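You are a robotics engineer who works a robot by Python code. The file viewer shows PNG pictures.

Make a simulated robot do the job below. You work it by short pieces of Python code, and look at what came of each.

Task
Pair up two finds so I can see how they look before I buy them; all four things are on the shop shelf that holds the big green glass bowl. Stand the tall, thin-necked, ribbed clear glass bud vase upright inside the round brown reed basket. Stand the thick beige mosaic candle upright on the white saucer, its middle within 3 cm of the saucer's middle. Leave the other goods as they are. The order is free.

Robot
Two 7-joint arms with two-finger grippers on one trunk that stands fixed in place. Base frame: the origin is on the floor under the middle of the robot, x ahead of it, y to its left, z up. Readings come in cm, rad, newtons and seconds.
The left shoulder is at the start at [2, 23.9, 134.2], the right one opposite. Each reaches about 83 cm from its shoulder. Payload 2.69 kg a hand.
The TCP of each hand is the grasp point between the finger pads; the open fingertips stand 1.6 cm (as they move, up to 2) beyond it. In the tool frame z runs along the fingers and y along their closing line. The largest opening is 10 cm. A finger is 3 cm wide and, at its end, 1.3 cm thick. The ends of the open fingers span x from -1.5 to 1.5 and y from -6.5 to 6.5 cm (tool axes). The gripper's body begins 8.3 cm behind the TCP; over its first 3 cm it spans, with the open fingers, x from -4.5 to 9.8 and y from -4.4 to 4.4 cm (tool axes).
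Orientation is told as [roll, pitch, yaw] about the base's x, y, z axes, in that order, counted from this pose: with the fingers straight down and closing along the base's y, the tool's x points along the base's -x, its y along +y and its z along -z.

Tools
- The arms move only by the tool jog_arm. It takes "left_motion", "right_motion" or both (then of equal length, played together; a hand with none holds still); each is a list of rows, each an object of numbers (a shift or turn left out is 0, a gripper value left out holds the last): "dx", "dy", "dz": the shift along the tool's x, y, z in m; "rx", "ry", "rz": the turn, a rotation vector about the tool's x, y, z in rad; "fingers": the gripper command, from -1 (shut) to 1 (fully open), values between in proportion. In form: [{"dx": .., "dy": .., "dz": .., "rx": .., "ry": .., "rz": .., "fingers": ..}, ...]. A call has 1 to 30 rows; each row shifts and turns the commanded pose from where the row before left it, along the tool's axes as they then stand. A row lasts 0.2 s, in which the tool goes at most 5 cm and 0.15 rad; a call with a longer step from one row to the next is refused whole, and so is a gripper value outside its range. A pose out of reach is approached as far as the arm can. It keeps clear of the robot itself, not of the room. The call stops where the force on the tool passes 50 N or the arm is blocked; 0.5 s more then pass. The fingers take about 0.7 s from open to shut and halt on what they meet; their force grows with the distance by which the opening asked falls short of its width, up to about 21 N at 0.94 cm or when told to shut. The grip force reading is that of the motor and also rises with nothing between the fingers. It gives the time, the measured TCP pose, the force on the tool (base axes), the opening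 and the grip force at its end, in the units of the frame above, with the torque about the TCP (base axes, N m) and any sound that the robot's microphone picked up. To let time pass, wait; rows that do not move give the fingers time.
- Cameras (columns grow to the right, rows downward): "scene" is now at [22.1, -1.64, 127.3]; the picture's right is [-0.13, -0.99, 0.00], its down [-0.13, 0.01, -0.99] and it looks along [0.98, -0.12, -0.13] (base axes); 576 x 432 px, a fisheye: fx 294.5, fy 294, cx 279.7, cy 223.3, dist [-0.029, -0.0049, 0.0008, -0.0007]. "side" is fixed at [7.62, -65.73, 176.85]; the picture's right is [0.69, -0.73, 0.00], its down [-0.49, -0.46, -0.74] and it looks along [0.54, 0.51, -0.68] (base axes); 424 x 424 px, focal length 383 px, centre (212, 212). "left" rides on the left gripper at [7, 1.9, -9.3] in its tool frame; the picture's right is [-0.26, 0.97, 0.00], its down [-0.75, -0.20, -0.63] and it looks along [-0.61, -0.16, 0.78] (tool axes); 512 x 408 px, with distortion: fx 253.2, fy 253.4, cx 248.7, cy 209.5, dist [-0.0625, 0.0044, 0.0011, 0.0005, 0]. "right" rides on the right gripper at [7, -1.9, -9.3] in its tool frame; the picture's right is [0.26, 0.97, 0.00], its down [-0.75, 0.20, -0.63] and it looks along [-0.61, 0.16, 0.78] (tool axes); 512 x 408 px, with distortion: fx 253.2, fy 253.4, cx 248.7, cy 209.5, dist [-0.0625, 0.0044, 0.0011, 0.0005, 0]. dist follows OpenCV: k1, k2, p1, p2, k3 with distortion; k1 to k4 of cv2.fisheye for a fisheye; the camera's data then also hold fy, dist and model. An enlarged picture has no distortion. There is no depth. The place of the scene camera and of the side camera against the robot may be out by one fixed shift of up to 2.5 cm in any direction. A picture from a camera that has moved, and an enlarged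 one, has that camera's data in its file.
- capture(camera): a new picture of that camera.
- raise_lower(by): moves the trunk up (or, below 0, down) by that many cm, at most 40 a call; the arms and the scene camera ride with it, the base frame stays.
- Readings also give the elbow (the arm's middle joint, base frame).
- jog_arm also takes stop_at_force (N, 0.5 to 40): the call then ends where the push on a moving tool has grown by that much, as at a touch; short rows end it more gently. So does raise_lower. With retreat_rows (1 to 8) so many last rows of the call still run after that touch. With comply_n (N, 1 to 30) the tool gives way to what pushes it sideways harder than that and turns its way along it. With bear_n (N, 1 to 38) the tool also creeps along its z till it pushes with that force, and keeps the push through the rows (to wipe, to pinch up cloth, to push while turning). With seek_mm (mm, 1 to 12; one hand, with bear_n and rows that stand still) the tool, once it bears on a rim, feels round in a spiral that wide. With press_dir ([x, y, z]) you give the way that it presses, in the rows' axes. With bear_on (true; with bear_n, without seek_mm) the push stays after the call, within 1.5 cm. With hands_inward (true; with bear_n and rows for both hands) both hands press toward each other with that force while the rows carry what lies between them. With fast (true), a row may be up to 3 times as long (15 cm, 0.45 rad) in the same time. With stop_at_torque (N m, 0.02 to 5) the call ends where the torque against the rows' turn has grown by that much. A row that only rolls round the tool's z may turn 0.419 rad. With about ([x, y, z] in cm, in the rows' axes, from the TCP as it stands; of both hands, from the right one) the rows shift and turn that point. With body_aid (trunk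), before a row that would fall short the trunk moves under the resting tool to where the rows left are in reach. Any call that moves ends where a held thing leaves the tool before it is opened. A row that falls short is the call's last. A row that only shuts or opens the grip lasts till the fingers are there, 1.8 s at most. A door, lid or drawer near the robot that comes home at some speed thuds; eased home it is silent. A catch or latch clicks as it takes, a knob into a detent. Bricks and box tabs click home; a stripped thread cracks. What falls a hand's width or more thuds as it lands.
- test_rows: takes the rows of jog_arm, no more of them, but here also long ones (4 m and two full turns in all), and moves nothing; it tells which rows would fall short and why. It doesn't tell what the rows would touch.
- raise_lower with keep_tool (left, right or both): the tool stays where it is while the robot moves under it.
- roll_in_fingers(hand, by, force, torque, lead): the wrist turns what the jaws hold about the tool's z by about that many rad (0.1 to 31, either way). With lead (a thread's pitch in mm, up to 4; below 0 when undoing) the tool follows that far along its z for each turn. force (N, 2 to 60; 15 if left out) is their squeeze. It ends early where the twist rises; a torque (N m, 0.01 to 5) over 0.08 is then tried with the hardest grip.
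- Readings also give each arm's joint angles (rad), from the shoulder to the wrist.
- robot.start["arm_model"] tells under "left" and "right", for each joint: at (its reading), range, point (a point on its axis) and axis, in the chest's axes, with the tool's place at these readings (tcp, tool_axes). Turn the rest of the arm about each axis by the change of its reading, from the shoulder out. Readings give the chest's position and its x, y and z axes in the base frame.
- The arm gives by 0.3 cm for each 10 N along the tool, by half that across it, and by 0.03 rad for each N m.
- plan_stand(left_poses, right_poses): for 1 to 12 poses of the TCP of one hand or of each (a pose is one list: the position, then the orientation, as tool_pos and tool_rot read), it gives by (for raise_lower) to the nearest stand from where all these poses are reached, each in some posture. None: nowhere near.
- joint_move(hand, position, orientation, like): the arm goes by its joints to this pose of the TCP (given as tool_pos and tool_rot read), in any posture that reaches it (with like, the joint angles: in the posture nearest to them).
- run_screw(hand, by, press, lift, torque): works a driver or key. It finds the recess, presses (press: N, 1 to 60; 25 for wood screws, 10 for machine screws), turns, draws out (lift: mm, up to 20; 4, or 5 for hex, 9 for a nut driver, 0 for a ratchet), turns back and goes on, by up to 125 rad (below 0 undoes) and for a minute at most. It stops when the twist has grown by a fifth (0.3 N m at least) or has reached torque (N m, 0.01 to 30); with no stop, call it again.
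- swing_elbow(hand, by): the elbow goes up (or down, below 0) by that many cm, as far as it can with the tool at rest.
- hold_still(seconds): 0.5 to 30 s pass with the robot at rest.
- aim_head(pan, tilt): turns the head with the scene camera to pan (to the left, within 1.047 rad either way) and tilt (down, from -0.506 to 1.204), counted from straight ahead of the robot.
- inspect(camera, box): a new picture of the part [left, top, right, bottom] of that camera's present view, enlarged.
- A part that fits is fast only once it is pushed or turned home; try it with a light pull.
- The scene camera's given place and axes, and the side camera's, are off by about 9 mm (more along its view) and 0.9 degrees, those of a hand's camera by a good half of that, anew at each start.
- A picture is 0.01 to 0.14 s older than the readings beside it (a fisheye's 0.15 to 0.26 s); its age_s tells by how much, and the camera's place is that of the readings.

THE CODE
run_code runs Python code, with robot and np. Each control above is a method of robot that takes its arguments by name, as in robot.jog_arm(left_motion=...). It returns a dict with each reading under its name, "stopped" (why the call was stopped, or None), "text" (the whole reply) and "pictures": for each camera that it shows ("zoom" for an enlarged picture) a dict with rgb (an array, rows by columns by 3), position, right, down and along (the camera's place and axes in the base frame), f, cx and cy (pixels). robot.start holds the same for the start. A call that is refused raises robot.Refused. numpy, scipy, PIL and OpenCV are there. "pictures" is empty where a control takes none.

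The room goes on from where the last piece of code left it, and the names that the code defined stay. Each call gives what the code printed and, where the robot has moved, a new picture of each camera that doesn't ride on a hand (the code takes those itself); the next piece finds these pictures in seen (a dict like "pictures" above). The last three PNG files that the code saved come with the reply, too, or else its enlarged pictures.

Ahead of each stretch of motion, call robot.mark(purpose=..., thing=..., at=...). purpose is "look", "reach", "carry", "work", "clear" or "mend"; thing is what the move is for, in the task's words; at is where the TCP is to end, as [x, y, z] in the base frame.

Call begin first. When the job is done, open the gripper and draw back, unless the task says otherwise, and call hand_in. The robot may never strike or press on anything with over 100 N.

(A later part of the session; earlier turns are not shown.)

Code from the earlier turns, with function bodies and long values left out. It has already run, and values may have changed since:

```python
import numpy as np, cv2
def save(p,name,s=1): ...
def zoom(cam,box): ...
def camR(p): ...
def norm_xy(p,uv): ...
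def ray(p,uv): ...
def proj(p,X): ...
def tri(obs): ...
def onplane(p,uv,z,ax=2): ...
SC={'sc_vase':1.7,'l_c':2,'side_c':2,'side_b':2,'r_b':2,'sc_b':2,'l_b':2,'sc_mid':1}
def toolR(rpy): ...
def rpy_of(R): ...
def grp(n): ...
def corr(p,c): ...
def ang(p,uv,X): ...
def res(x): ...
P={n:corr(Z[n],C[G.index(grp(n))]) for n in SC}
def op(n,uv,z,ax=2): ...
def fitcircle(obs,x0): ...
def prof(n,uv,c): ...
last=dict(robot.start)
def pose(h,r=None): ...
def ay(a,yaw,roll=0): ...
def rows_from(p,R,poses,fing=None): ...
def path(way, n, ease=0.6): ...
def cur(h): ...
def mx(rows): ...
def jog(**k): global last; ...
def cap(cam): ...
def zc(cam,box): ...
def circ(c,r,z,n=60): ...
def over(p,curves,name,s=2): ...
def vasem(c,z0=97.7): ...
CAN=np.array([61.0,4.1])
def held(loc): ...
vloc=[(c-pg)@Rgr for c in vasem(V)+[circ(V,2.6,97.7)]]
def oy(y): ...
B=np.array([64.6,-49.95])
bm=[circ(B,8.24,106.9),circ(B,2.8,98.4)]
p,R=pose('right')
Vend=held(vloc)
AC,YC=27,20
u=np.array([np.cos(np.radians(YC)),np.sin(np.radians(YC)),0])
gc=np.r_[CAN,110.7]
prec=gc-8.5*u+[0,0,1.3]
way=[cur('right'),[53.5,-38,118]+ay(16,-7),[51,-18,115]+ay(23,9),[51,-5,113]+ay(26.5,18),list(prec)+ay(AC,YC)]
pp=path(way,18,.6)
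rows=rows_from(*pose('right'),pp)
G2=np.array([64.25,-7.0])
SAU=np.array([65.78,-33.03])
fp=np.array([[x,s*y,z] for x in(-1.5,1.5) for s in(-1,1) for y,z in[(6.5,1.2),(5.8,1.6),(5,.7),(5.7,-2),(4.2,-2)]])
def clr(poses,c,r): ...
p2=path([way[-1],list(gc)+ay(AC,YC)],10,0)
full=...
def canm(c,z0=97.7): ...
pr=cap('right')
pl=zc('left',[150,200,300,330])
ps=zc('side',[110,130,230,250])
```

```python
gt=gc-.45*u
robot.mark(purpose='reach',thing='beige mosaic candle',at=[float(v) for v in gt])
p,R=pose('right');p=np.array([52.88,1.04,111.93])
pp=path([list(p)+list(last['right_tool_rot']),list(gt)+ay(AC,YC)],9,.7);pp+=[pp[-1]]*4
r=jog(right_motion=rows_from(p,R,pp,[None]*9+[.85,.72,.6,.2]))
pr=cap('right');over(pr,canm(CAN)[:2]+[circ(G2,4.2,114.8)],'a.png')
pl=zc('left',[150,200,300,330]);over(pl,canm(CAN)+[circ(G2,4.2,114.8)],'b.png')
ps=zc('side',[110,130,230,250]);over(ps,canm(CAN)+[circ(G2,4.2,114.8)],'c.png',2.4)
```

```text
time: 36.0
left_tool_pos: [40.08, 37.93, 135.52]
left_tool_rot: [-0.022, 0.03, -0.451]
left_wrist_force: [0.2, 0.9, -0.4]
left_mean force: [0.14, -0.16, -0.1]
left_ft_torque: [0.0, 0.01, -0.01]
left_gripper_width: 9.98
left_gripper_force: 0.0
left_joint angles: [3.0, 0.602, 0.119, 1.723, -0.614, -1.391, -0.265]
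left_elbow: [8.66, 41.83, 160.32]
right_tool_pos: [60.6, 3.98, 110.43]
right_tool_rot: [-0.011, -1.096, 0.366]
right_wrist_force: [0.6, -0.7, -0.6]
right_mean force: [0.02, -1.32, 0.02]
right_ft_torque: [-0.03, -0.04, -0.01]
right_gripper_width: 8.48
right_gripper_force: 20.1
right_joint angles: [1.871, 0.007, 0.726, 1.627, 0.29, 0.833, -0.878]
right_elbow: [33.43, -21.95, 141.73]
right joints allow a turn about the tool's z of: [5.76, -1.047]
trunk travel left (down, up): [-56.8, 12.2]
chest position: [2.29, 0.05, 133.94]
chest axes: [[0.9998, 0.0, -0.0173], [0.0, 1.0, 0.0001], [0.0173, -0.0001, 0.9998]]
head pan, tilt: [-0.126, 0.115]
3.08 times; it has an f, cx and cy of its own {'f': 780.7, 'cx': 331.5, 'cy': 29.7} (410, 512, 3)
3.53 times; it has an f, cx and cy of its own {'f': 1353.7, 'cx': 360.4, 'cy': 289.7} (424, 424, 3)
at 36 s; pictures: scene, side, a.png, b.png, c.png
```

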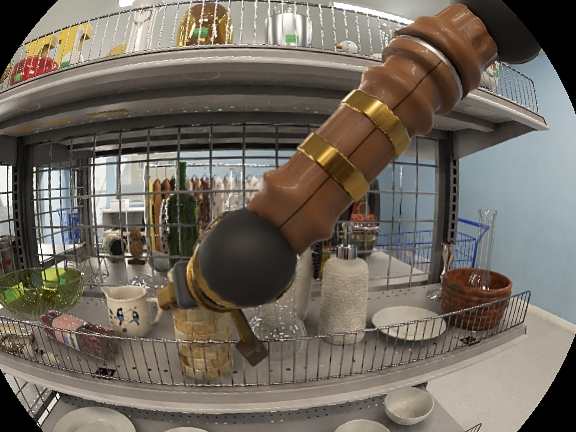

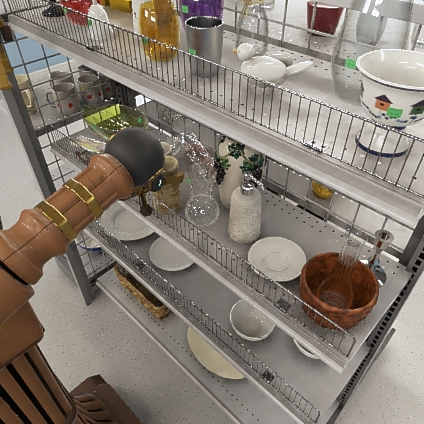

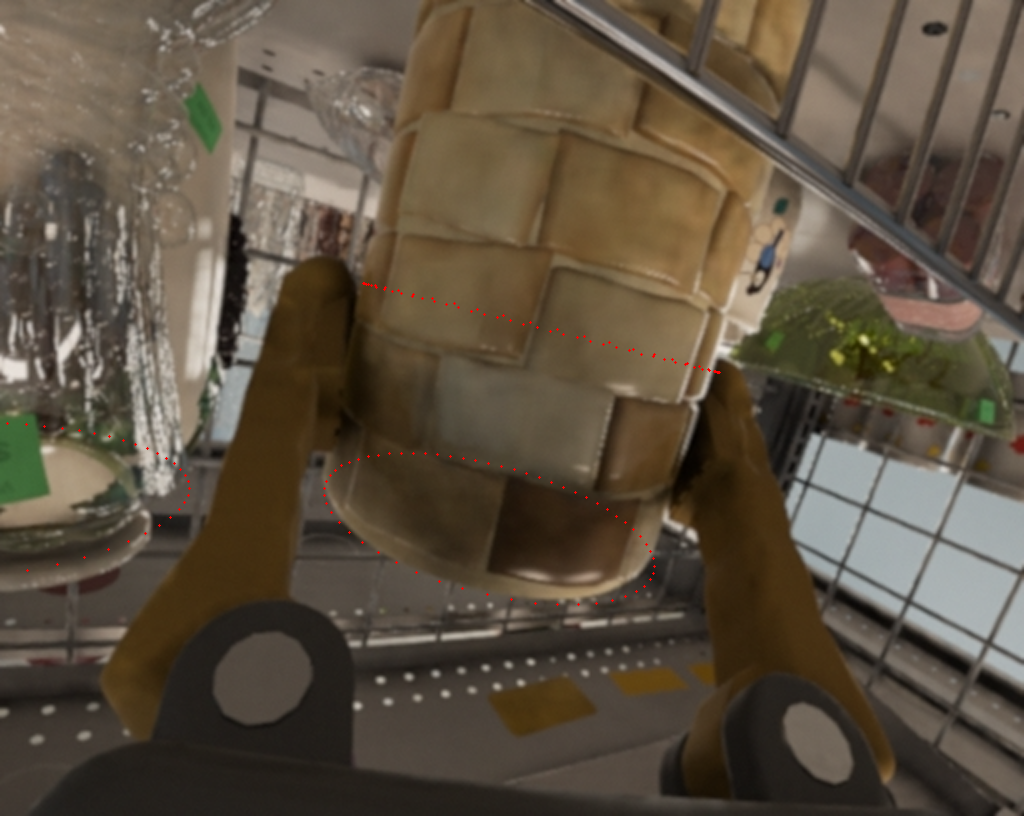

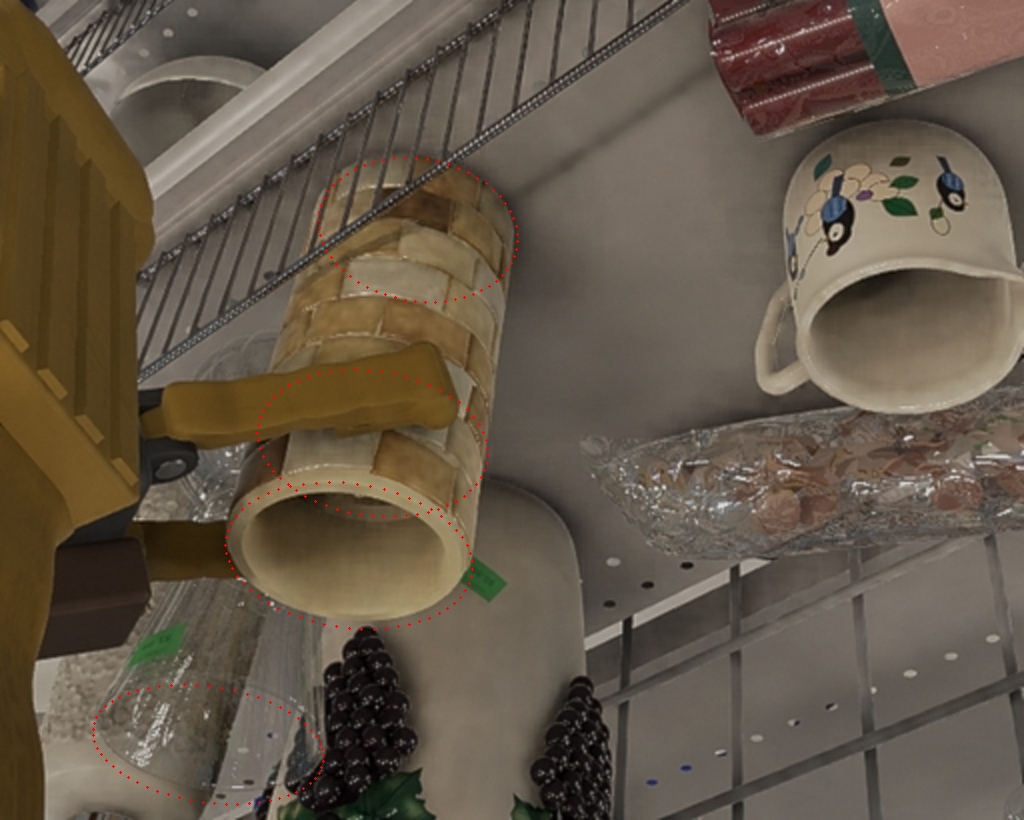

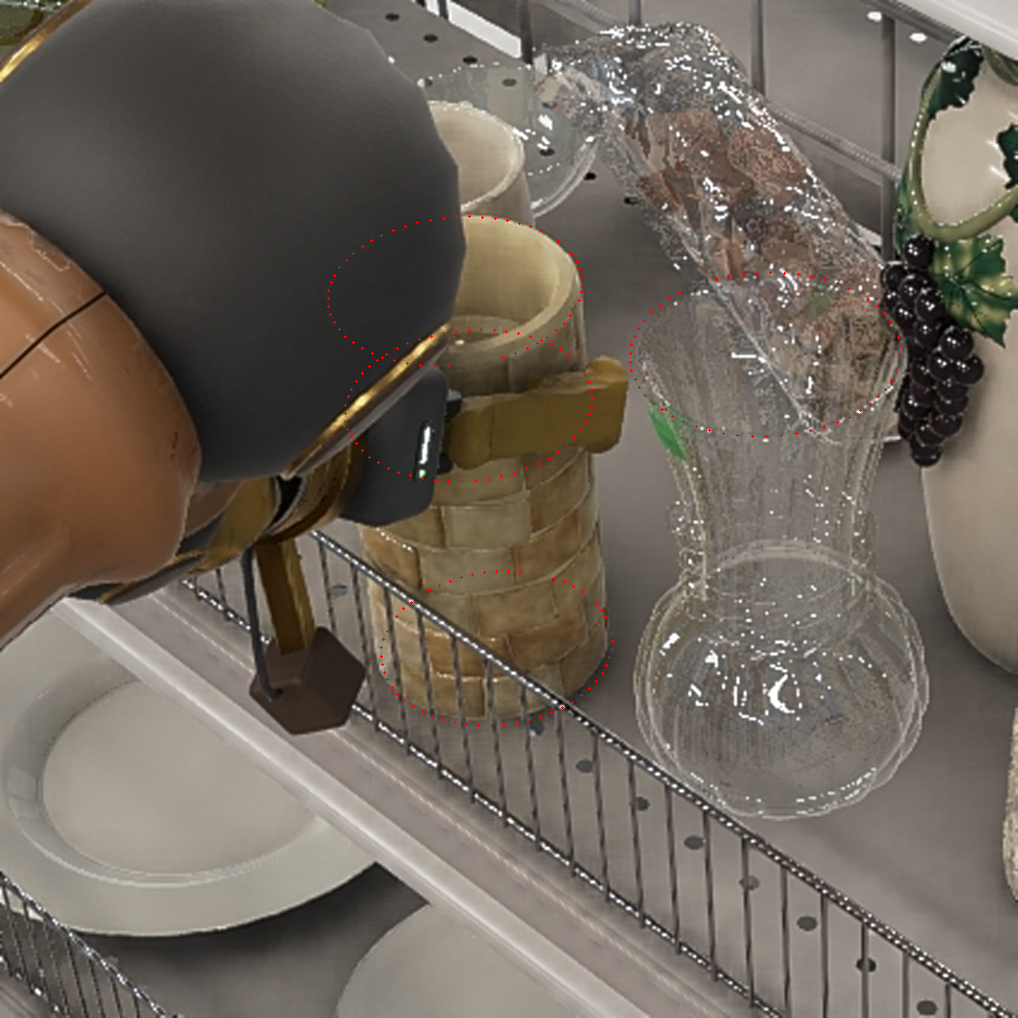

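```python
pg,Rgr=pose('right');rg=np.array(last['right_tool_rot'])
cloc=[(c-pg)@Rgr for c in canm(CAN)]
up=pg+[.5,.9,11.2]
robot.mark(purpose='carry',thing='beige mosaic candle',at=[float(v) for v in up])
pp=path([cur('right'),list(pg+[.1,.1,1])+list(rg),list(pg+[.5,.7,4])+list(rg),list(up)+list(rg)],11,.8)
r=jog(right_motion=rows_from(*pose('right'),pp))
pr=cap('right');over(pr,held(cloc)[:2],'a.png')
pl=zc('left',[140,215,300,385]);over(pl,held(cloc),'b.png')
ps=zc('scene',[140,170,290,330]);over(ps,held(cloc),'c.png',1.7)
```

```text
time: 38.7
left_tool_pos: [40.11, 37.95, 135.51]
left_tool_rot: [-0.022, 0.03, -0.451]
left_wrist_force: [1.1, 0.1, 0.6]
left_ft_torque: [0.0, -0.01, 0.02]
left_gripper_width: 9.98
left_gripper_force: 0.0
left_joint angles: [3.0, 0.602, 0.119, 1.724, -0.614, -1.389, -0.265]
left_elbow: [8.66, 41.83, 160.32]
right_tool_pos: [61.01, 5.0, 121.8]
right_tool_rot: [-0.01, -1.094, 0.368]
right_wrist_force: [-0.4, 0.1, -5.5]
right_ft_torque: [0.01, 0.03, 0.0]
right_gripper_width: 8.48
right_gripper_force: 20.1
right_joint angles: [2.159, 0.003, 0.757, 1.688, 0.567, 0.703, -0.986]
right_elbow: [29.83, -21.94, 150.26]
right joints allow a turn about the tool's z of: [5.76, -1.047]
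trunk travel left (down, up): [-56.8, 12.2]
chest position: [2.32, 0.07, 133.97]
chest axes: [[0.9998, 0.0, -0.0176], [0.0, 1.0, -0.0001], [0.0176, 0.0001, 0.9998]]
head pan, tilt: [-0.126, 0.115]
2.31 times; it has an f, cx and cy of its own {'f': 585.4, 'cx': 326.0, 'cy': -12.9} (410, 512, 3)
3.15 times; it has an f, cx and cy of its own {'f': 929.0, 'cx': 525.3, 'cy': 186.3} (576, 576, 3)
at 39 s; pictures: scene, side, a.png, b.png, c.png
```

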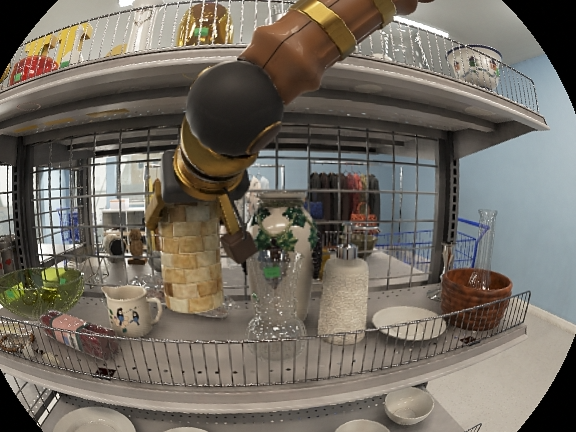

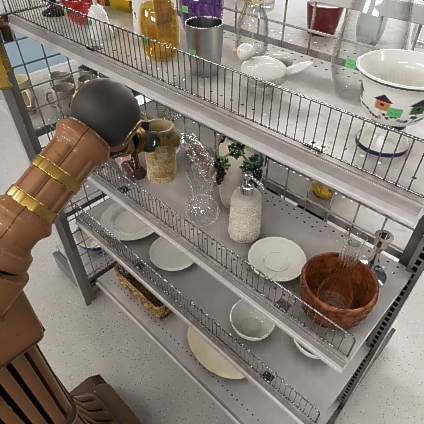

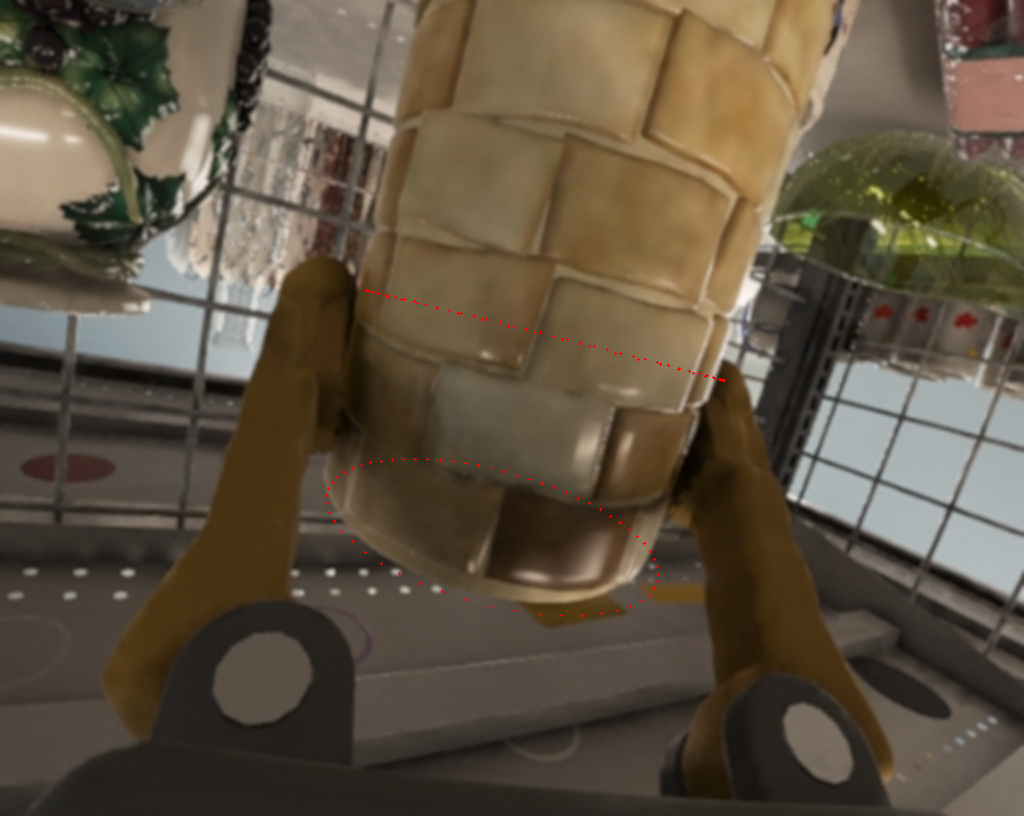

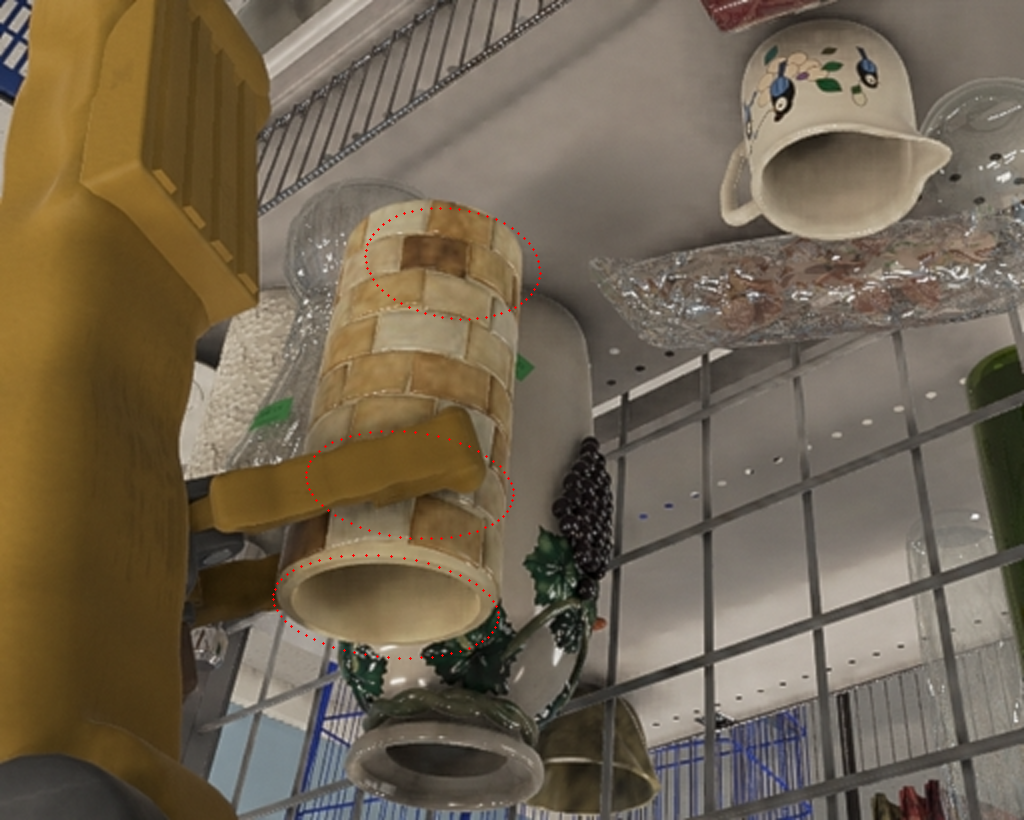

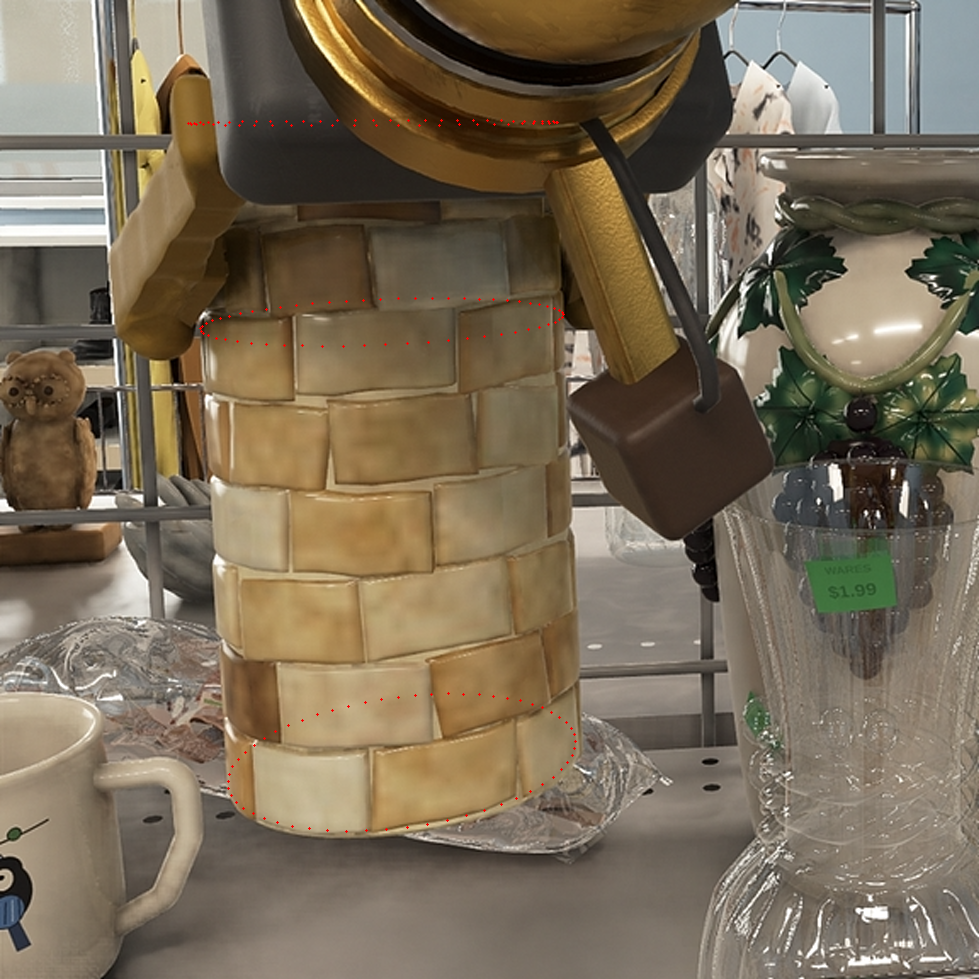

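```python
zt=121.8
way=[cur('right'),[56,3.6,zt]+oy(22),[53.2,-1.5,zt]+oy(20),[52.7,-8,zt]+oy(15),[54.3,-20,zt]+oy(4),[58.5,-29.8,zt]+oy(-7),[62.5,-32.6,zt-.3]+oy(-11),[65.7,-33.0,120]+oy(-12)]
pp=path(way,26,.7);rows=rows_from(*pose('right'),pp);print(mx(rows))
print([round(float(min(np.linalg.norm(p[:2]+[.4,0]-c)-rr-4.13 for c,rr in[(G2,4.2),([67.8,-19.8],4.2),([67.6,-25.5],.5)])),1) for p,_ in pp])
t=robot.test_rows(right_motion=rows)['text'];print(t)
if 'every row' in t:
    robot.mark(purpose='carry',thing='beige mosaic candle',at=[float(v) for v in pp[-1][0]])
    r=jog(right_motion=rows)
sm=[circ(SAU,7.48,99.72),circ(SAU,4.13,98.4)]
ps=zc('side',[205,150,355,300]);over(ps,held(cloc)+sm,'a.png',2.4)
psc=zc('scene',[325,190,485,355]);over(psc,held(cloc)+sm,'b.png',1.8)
pr=cap('right');over(pr,held(cloc)[:2],'c.png')
```

```text
(np.float64(0.03208312908784977), np.float64(0.05427968839072058))
[4.2, 4.3, 4.5, 4.6, 4.8, 4.9, 4.6, 4.0, 3.3, 2.8, 2.9, 3.6, 4.8, 5.3, 4.6, 4.3, 4.5, 4.8, 4.9, 4.5, 4.1, 3.7, 3.4, 3.3, 3.1, 3.0]
every row is in reach
time: 45.0
left_tool_pos: [40.12, 37.91, 135.53]
left_tool_rot: [-0.022, 0.03, -0.451]
left_wrist_force: [0.1, -0.4, -0.6]
left_ft_torque: [-0.02, -0.01, -0.01]
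left_gripper_width: 9.98
left_gripper_force: 0.1
left_joint angles: [3.0, 0.602, 0.119, 1.724, -0.616, -1.388, -0.265]
left_elbow: [8.66, 41.83, 160.32]
right_tool_pos: [65.57, -33.3, 119.92]
right_tool_rot: [-0.007, -1.103, -0.217]
right_wrist_force: [0.4, 0.2, -2.9]
right_ft_torque: [0.04, 0.01, 0.0]
right_gripper_width: 8.48
right_gripper_force: 19.9
right_joint angles: [2.238, 0.569, 0.396, 1.765, 0.44, 0.745, -0.93]
right_elbow: [25.55, -40.32, 149.41]
right joints allow a turn about the tool's z of: [5.236, -2.967]
trunk travel left (down, up): [-56.8, 12.2]
chest position: [2.33, -0.13, 134.15]
chest axes: [[0.9998, 0.0, -0.0176], [0.0, 1.0, 0.0002], [0.0176, -0.0002, 0.9998]]
head pan, tilt: [-0.126, 0.115]
2.83 times; it has an f, cx and cy of its own {'f': 1082.9, 'cx': 19.8, 'cy': 175.3} (424, 424, 3)
2.45 times; it has an f, cx and cy of its own {'f': 721.2, 'cx': -112.6, 'cy': 117.3} (576, 576, 3)
at 45 s; pictures: scene, side, a.png, b.png, c.png
```

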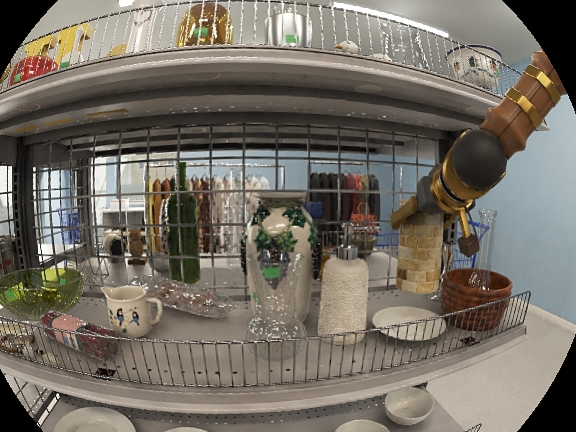

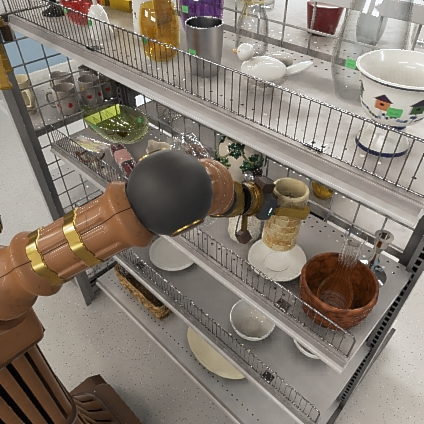

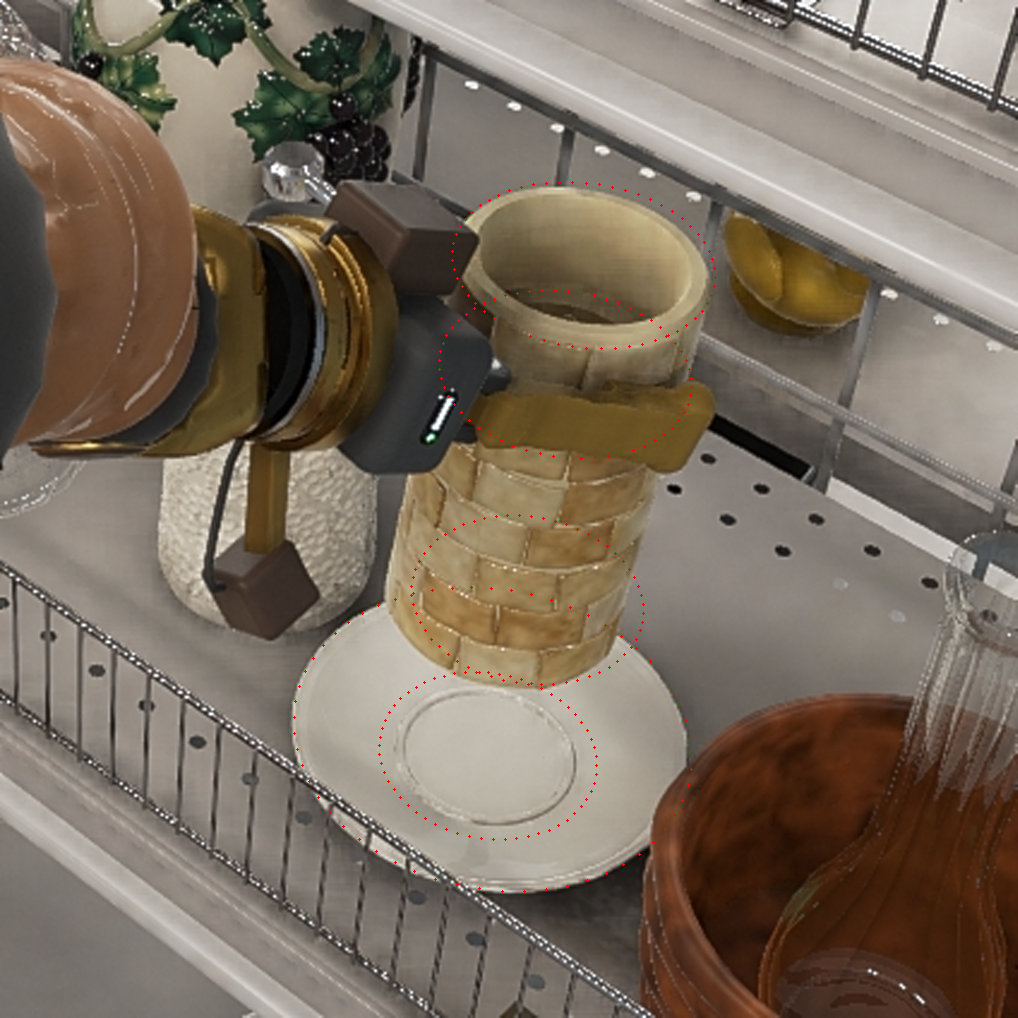

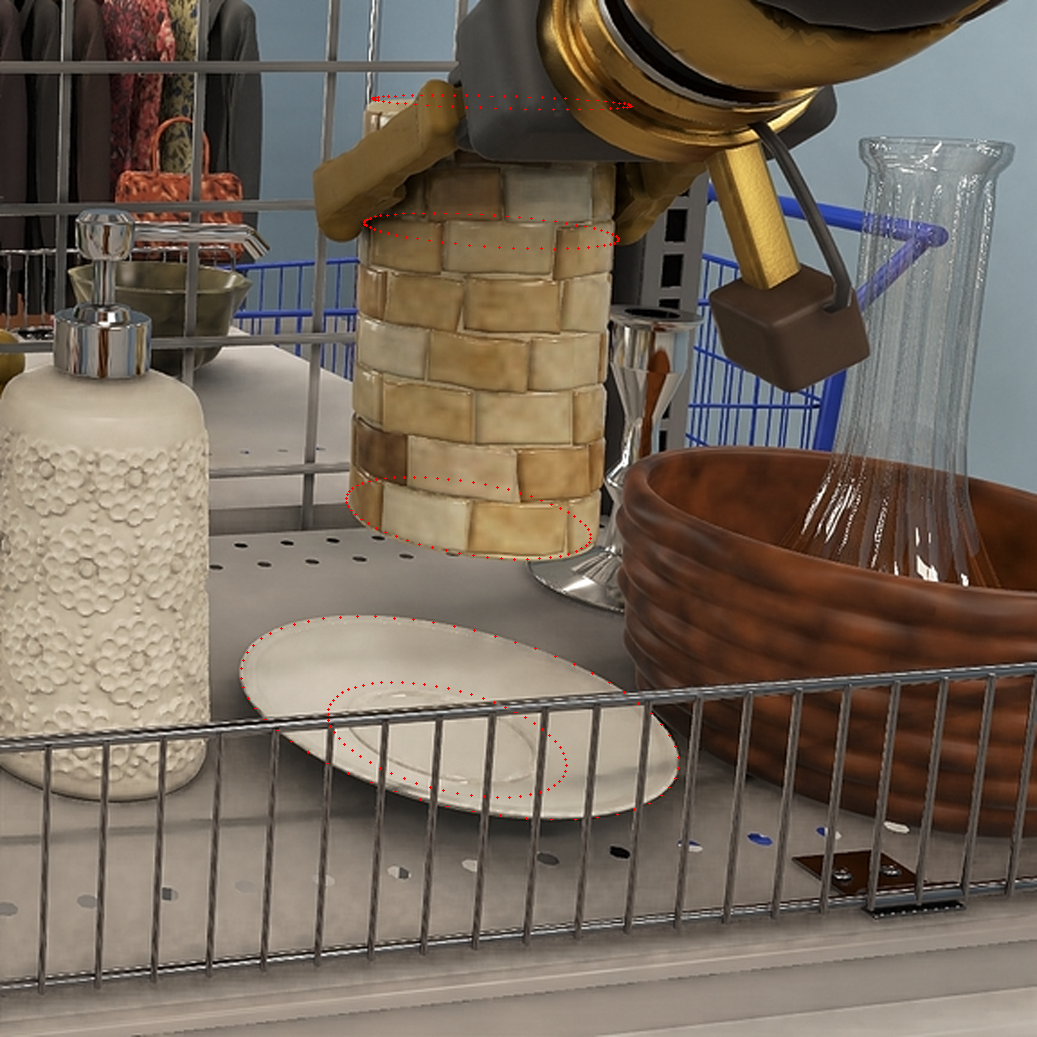

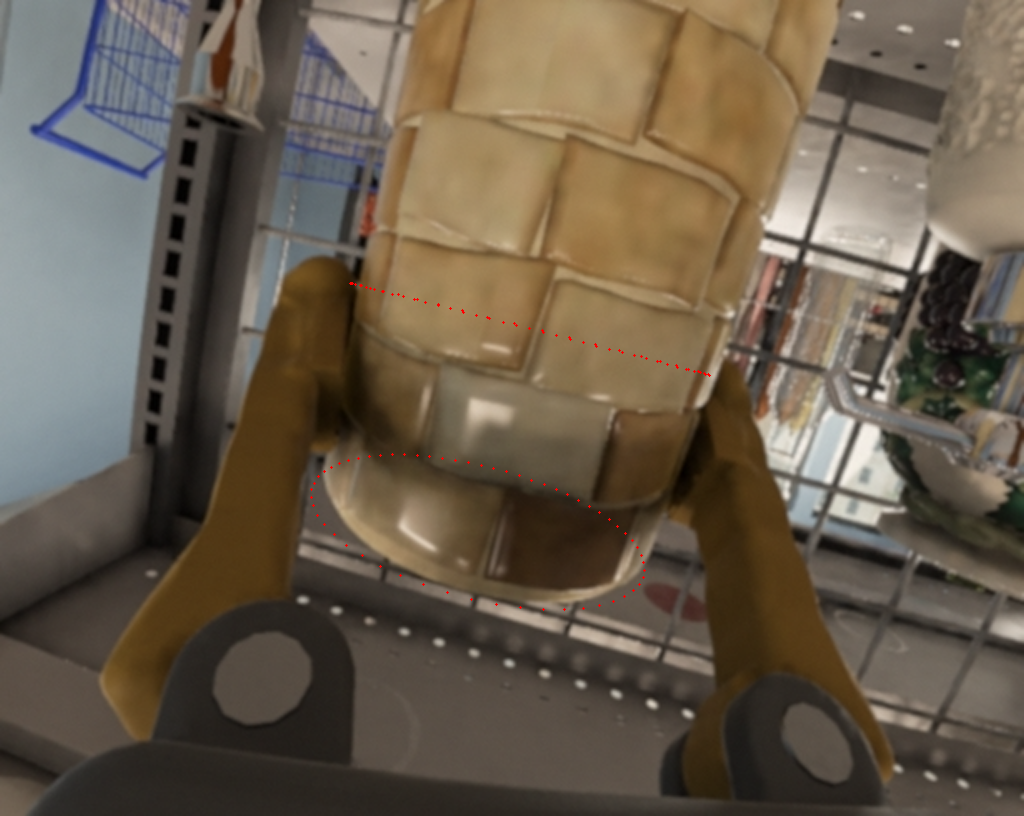

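```python
P['side_k']=ps;SC['side_k']=2.4;P['sc_k']=psc;SC['sc_k']=1.8
cb=fitcircle({'side_k':[(387,600),(400,632),(450,672),(535,688),(580,677),(610,655)],'sc_k':[(352,510),(385,535),(470,554),(540,558),(585,551),(598,535)]},[65.3,-33,107,4]);print('base',cb)
p,R=pose('right');print('model',[c.mean(0).round(2) for c in held(cloc)])
for a,b in [((268,641),(791,392)),((320,595),(735,350))]:
    X,rr=tri([(ps,np.array(a)/2.4),(psc,np.array(b)/1.8)]);print(X.round(2),rr,((X-p)@R).round(1))
for uv in [(320,595),(268,641),(290,541)]:
    o,d=ray(ps,np.array(uv)/2.4);o=(o-p)@R;d=d@R
    for yy in(-2.6,-3.4):
        X=o+d*(yy-o[1])/d[1];print(uv,X.round(1),(R@X+p).round(1))
for uv in [(724,355),(709,297)]:
    o,d=ray(psc,np.array(uv)/1.8);o=(o-p)@R;d=d@R
    for yy in(-.2,-.8):
        X=o+d*(yy-o[1])/d[1];print(uv,X.round(1),(R@X+p).round(1))
print('spout',tri([(psc,np.array((264,252))/1.8),(pr,np.array((836,370))/2),(P['r_0'],np.array((467,502))/2)]))
```

```text
base (array([ 65.3 , -33.04, 107.5 ,   4.26]), array([0.03, 0.04, 0.02, 0.04, 0.05, 0.03, 0.07, 0.09, 0.04, 0.07, 0.06,
       0.08]))
model [array([ 66.01, -33.46, 122.89]), array([ 66.04, -33.46, 118.19]), array([ 66.12, -33.45, 107.19])]
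[ 52.01 -32.62 115.82] [0.19, 0.19] [  9.7  -2.3 -10.1]
[ 54.15 -32.89 116.43] [0.18, 0.18] [ 8.2 -2.1 -8.4]
(320, 595) [ 8.  -2.6 -9. ] [ 53.6 -33.3 116.9]
(320, 595) [  7.3  -3.4 -10.2] [ 52.8 -33.9 118. ]
(268, 641) [  9.7  -2.6 -10.4] [ 51.7 -32.8 115.9]
(268, 641) [  9.   -3.4 -11.5] [ 50.9 -33.5 117.1]
(290, 541) [  5.8  -2.6 -11.7] [ 52.3 -32.9 120. ]
(290, 541) [  5.2  -3.4 -12.8] [ 51.4 -33.6 121.1]
(724, 355) [  8.8  -0.2 -10.9] [ 52.2 -30.5 117. ]
(724, 355) [ 8.5 -0.8 -9.9] [ 53.  -31.3 116.8]
(709, 297) [  7.2  -0.2 -10.8] [ 53.  -30.7 118.4]
(709, 297) [ 6.9 -0.8 -9.8] [ 53.9 -31.5 118.2]
spout (array([ 67.60672023, -25.52555844, 117.28158005]), [0.11, 0.05, 0.12])
at 45 s; pictures: none, as the robot has not moved
```

```python
p,R=pose('right');rr=np.array(last['right_tool_rot'])+[0,-np.radians(2),0]
robot.mark(purpose='carry',thing='beige mosaic candle',at=[65.6,-33.1,111.2])
pp=path([cur('right'),[65.6,-33.2,112.6]+list(rr)],7,.8)
r=jog(right_motion=rows_from(p,R,pp))
if r['stopped'] is None:
    p,R=pose('right');n=int((p[2]-110.4)/.15)
    pp=[(p+[0,0,-.15*(i+1)],R) for i in range(n)]
    r=jog(right_motion=rows_from(p,R,pp),stop_at_force=3.5)
ps=zc('side',[205,170,355,320]);over(ps,sm+canm(SAU,98.4)[:1],'a.png',2.4)
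psc=zc('scene',[325,210,485,355]);over(psc,sm+canm(SAU,98.4)[:1],'b.png',1.8)
pr=cap('right');over(pr,canm(SAU,98.4)[:2],'c.png')
```

```text
time: 46.8
left_tool_pos: [40.13, 37.9, 135.51]
left_tool_rot: [-0.022, 0.03, -0.451]
left_wrist_force: [-0.8, -0.5, -0.4]
left_ft_torque: [0.01, 0.02, -0.02]
left_gripper_width: 9.98
left_gripper_force: 0.1
left_joint angles: [3.0, 0.602, 0.119, 1.723, -0.614, -1.391, -0.265]
left_elbow: [8.66, 41.83, 160.32]
right_tool_pos: [65.64, -33.0, 112.53]
right_tool_rot: [-0.005, -1.136, -0.214]
right_wrist_force: [0.5, -0.3, -4.9]
right_ft_torque: [0.02, -0.04, -0.03]
right_gripper_width: 8.48
right_gripper_force: 20.6
right_joint angles: [2.005, 0.588, 0.468, 1.702, 0.225, 0.855, -0.805]
right_elbow: [28.05, -40.6, 143.77]
right joints allow a turn about the tool's z of: [5.236, -2.793]
trunk travel left (down, up): [-56.8, 12.2]
chest position: [2.34, -0.01, 134.17]
chest axes: [[0.9998, 0.0, -0.0177], [0.0, 1.0, 0.0003], [0.0177, -0.0003, 0.9998]]
head pan, tilt: [-0.126, 0.115]
time: 49.3
left_tool_pos: [40.12, 37.86, 135.45]
left_tool_rot: [-0.022, 0.03, -0.451]
left_wrist_force: [-0.9, 0.2, 0.1]
left_ft_torque: [0.0, 0.01, 0.05]
left_gripper_width: 9.98
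left_gripper_force: 0.0
left_joint angles: [3.0, 0.602, 0.119, 1.73, -0.614, -1.386, -0.264]
left_elbow: [8.52, 41.99, 160.45]
right_tool_pos: [65.45, -32.97, 111.49]
right_tool_rot: [-0.013, -1.137, -0.21]
right_wrist_force: [0.8, -0.3, -3.0]
right_ft_torque: [-0.09, -0.02, -0.01]
right_gripper_width: 8.48
right_gripper_force: 20.3
right_joint angles: [1.981, 0.583, 0.469, 1.695, 0.206, 0.864, -0.787]
right_elbow: [28.46, -40.62, 142.79]
right joints allow a turn about the tool's z of: [5.236, -2.793]
trunk travel left (down, up): [-56.8, 12.2]
chest position: [2.32, 0.01, 134.17]
chest axes: [[0.9998, 0.0, -0.0176], [0.0, 1.0, 0.0001], [0.0176, -0.0001, 0.9998]]
head pan, tilt: [-0.126, 0.115]
stopped in row 10 (right hand): the force on the tool changed by as much as was asked; the commanded pose now lies on the row's line, as far along as the tool got
2.83 times; it has an f, cx and cy of its own {'f': 1082.9, 'cx': 19.8, 'cy': 118.7} (424, 424, 3)
2.45 times; it has an f, cx and cy of its own {'f': 720.7, 'cx': -112.1, 'cy': 86.8} (576, 576, 3)
at 49 s; pictures: scene, side, a.png, b.png, c.png
```

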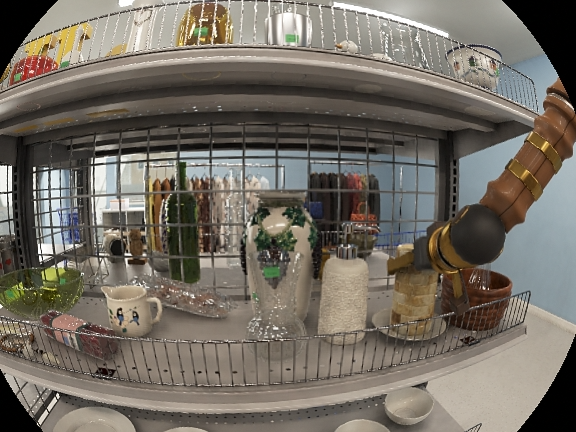

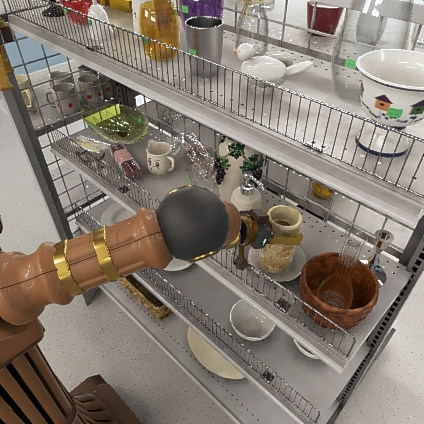

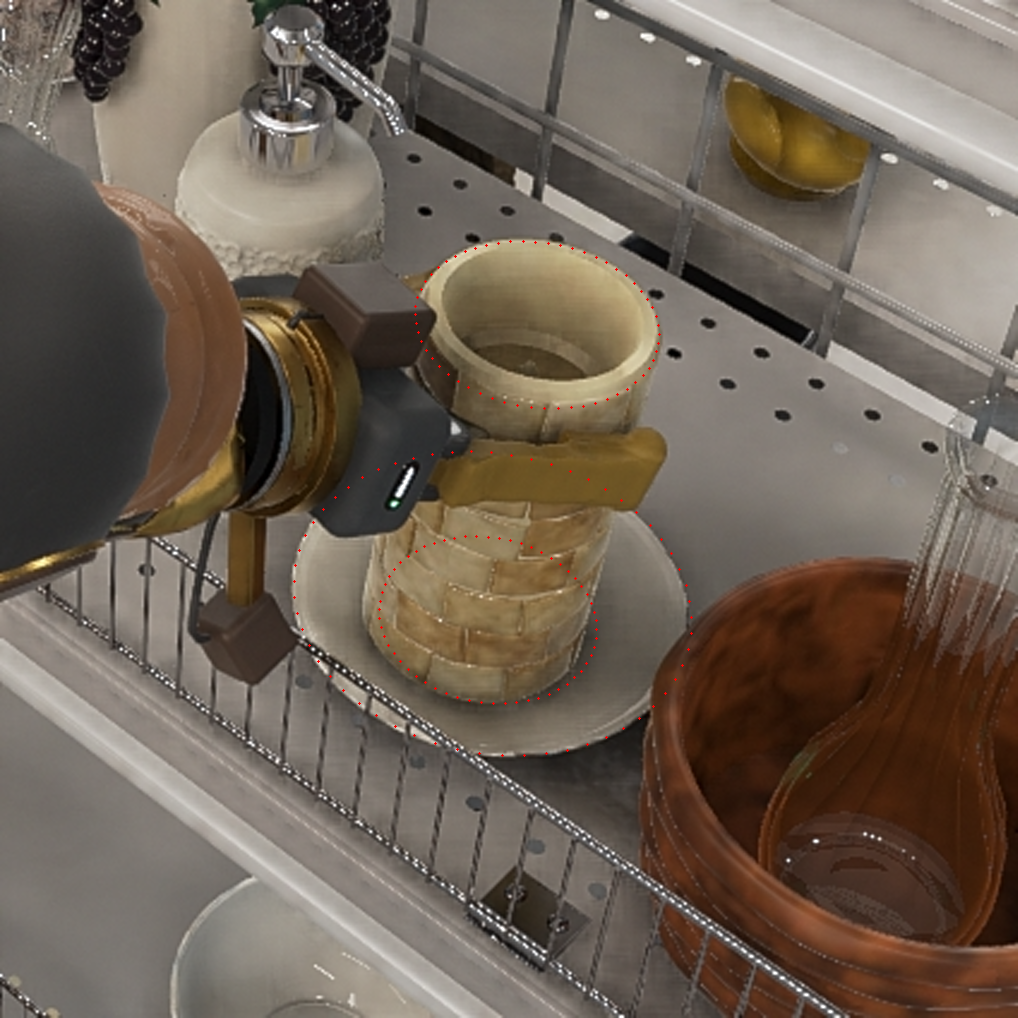

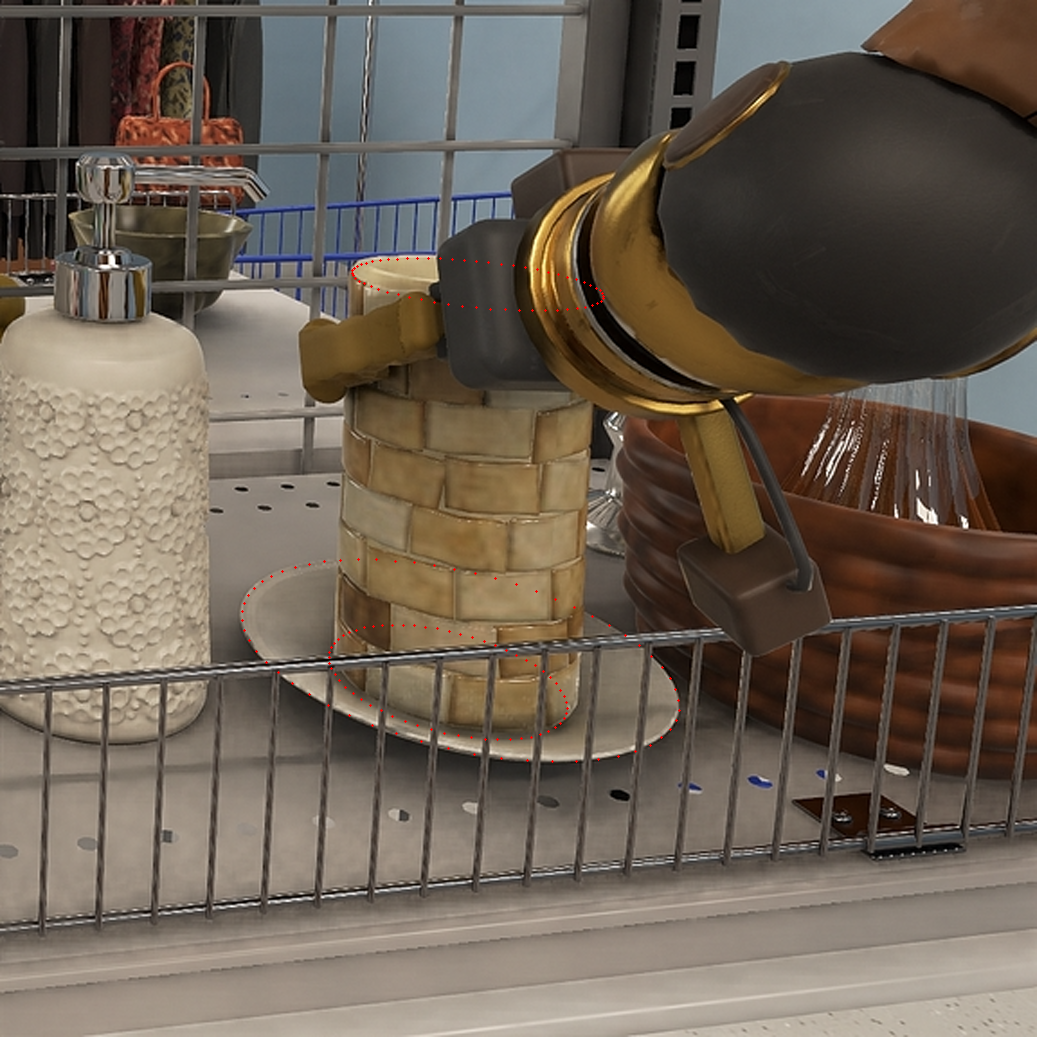

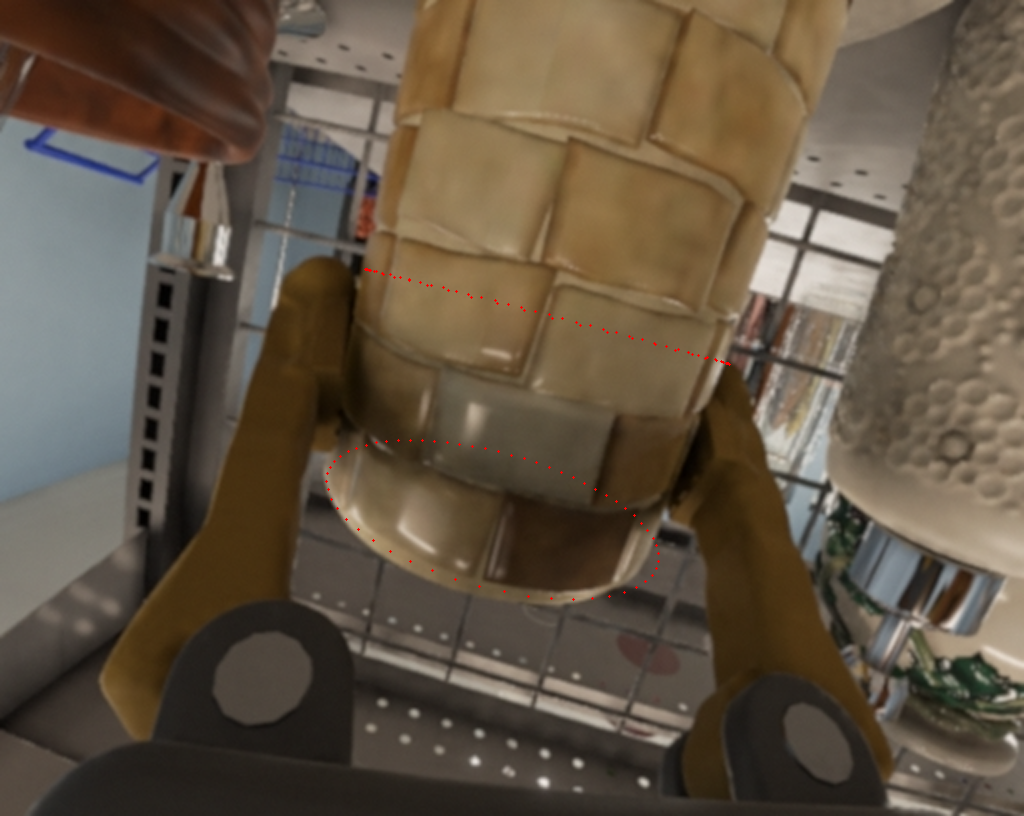

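```python
p,R=pose('right');ro=list(last['right_tool_rot'])
robot.mark(purpose='carry',thing='beige mosaic candle',at=[float(v) for v in p+[0,0,-.2]])
q=p+[0,0,-.2]
r=jog(right_motion=rows_from(p,R,[(p+[0,0,-.1],R),(q,R),(q,R),(q,R)]))
if r['right_mean force'][2]>-2.5:
    p,R=pose('right');uu=R[:,2]*[1,1,0];uu/=np.linalg.norm(uu)
    end=p-18*uu+[0,0,8]
    robot.mark(purpose='clear',thing='beige mosaic candle',at=[float(v) for v in end])
    pp=[(p,R)]*3+path([list(p)+ro,list(p-6*uu+[0,0,2])+ro,list(end)+ro],10,.8)
    r=jog(right_motion=rows_from(p,R,pp,[.68,.84,1]+[1]*10))
ps=zc('side',[225,190,405,370]);save(ps,'a.png',2.4)
psc=zc('scene',[365,195,530,355]);save(psc,'b.png',1.8)
pr=cap('right');over(pr,canm(SAU,98.4)+sm[:1],'c.png')
```

```text
time: 50.1
left_tool_pos: [40.1, 37.9, 135.44]
left_tool_rot: [-0.022, 0.03, -0.451]
left_wrist_force: [0.4, 1.0, 0.5]
left_mean force: [-0.17, 0.31, 0.3]
left_ft_torque: [0.03, 0.03, -0.01]
left_gripper_width: 9.98
left_gripper_force: 0.1
left_joint angles: [3.0, 0.602, 0.119, 1.73, -0.614, -1.386, -0.264]
left_elbow: [8.52, 41.99, 160.45]
right_tool_pos: [65.56, -32.99, 111.43]
right_tool_rot: [-0.004, -1.138, -0.218]
right_wrist_force: [1.0, 1.5, 0.9]
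right_mean force: [1.01, 1.35, 0.39]
right_ft_torque: [0.1, 0.0, -0.01]
right_gripper_width: 8.48
right_gripper_force: 19.8
right_joint angles: [1.979, 0.586, 0.469, 1.695, 0.201, 0.864, -0.784]
right_elbow: [28.45, -40.28, 142.84]
right joints allow a turn about the tool's z of: [5.236, -2.793]
trunk travel left (down, up): [-56.8, 12.2]
chest position: [2.45, 0.12, 134.11]
chest axes: [[0.9998, 0.0, -0.0174], [0.0, 1.0, -0.0003], [0.0174, 0.0003, 0.9998]]
head pan, tilt: [-0.126, 0.115]
time: 54.9
left_tool_pos: [40.12, 37.9, 135.44]
left_tool_rot: [-0.022, 0.03, -0.451]
left_wrist_force: [0.5, 0.4, -0.7]
left_ft_torque: [-0.02, 0.0, 0.02]
left_gripper_width: 9.98
left_gripper_force: 0.0
left_joint angles: [2.998, 0.602, 0.119, 1.728, -0.616, -1.384, -0.264]
left_elbow: [8.52, 41.99, 160.45]
right_tool_pos: [48.11, -28.99, 119.51]
right_tool_rot: [-0.012, -1.129, -0.217]
right_wrist_force: [0.6, 0.4, 0.3]
right_ft_torque: [-0.01, 0.04, 0.01]
right_gripper_width: 9.98
right_gripper_force: 0.0
right_joint angles: [2.374, 0.74, 0.372, 2.461, 0.291, 1.302, -0.82]
right_elbow: [20.89, -44.73, 149.92]
right joints allow a turn about the tool's z of: [4.538, -2.443]
trunk travel left (down, up): [-56.8, 12.2]
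chest position: [2.43, 0.1, 134.15]
chest axes: [[0.9999, 0.0, -0.0172], [0.0, 1.0, -0.0001], [0.0172, 0.0001, 0.9999]]
head pan, tilt: [-0.126, 0.115]
2.36 times; it has an f, cx and cy of its own {'f': 902.4, 'cx': -30.6, 'cy': 51.8} (424, 424, 3)
1.85 times; it has an f, cx and cy of its own {'f': 543.7, 'cx': -163.1, 'cy': 129.8} (576, 576, 3)
at 55 s; pictures: scene, side, a.png, b.png, c.png
```

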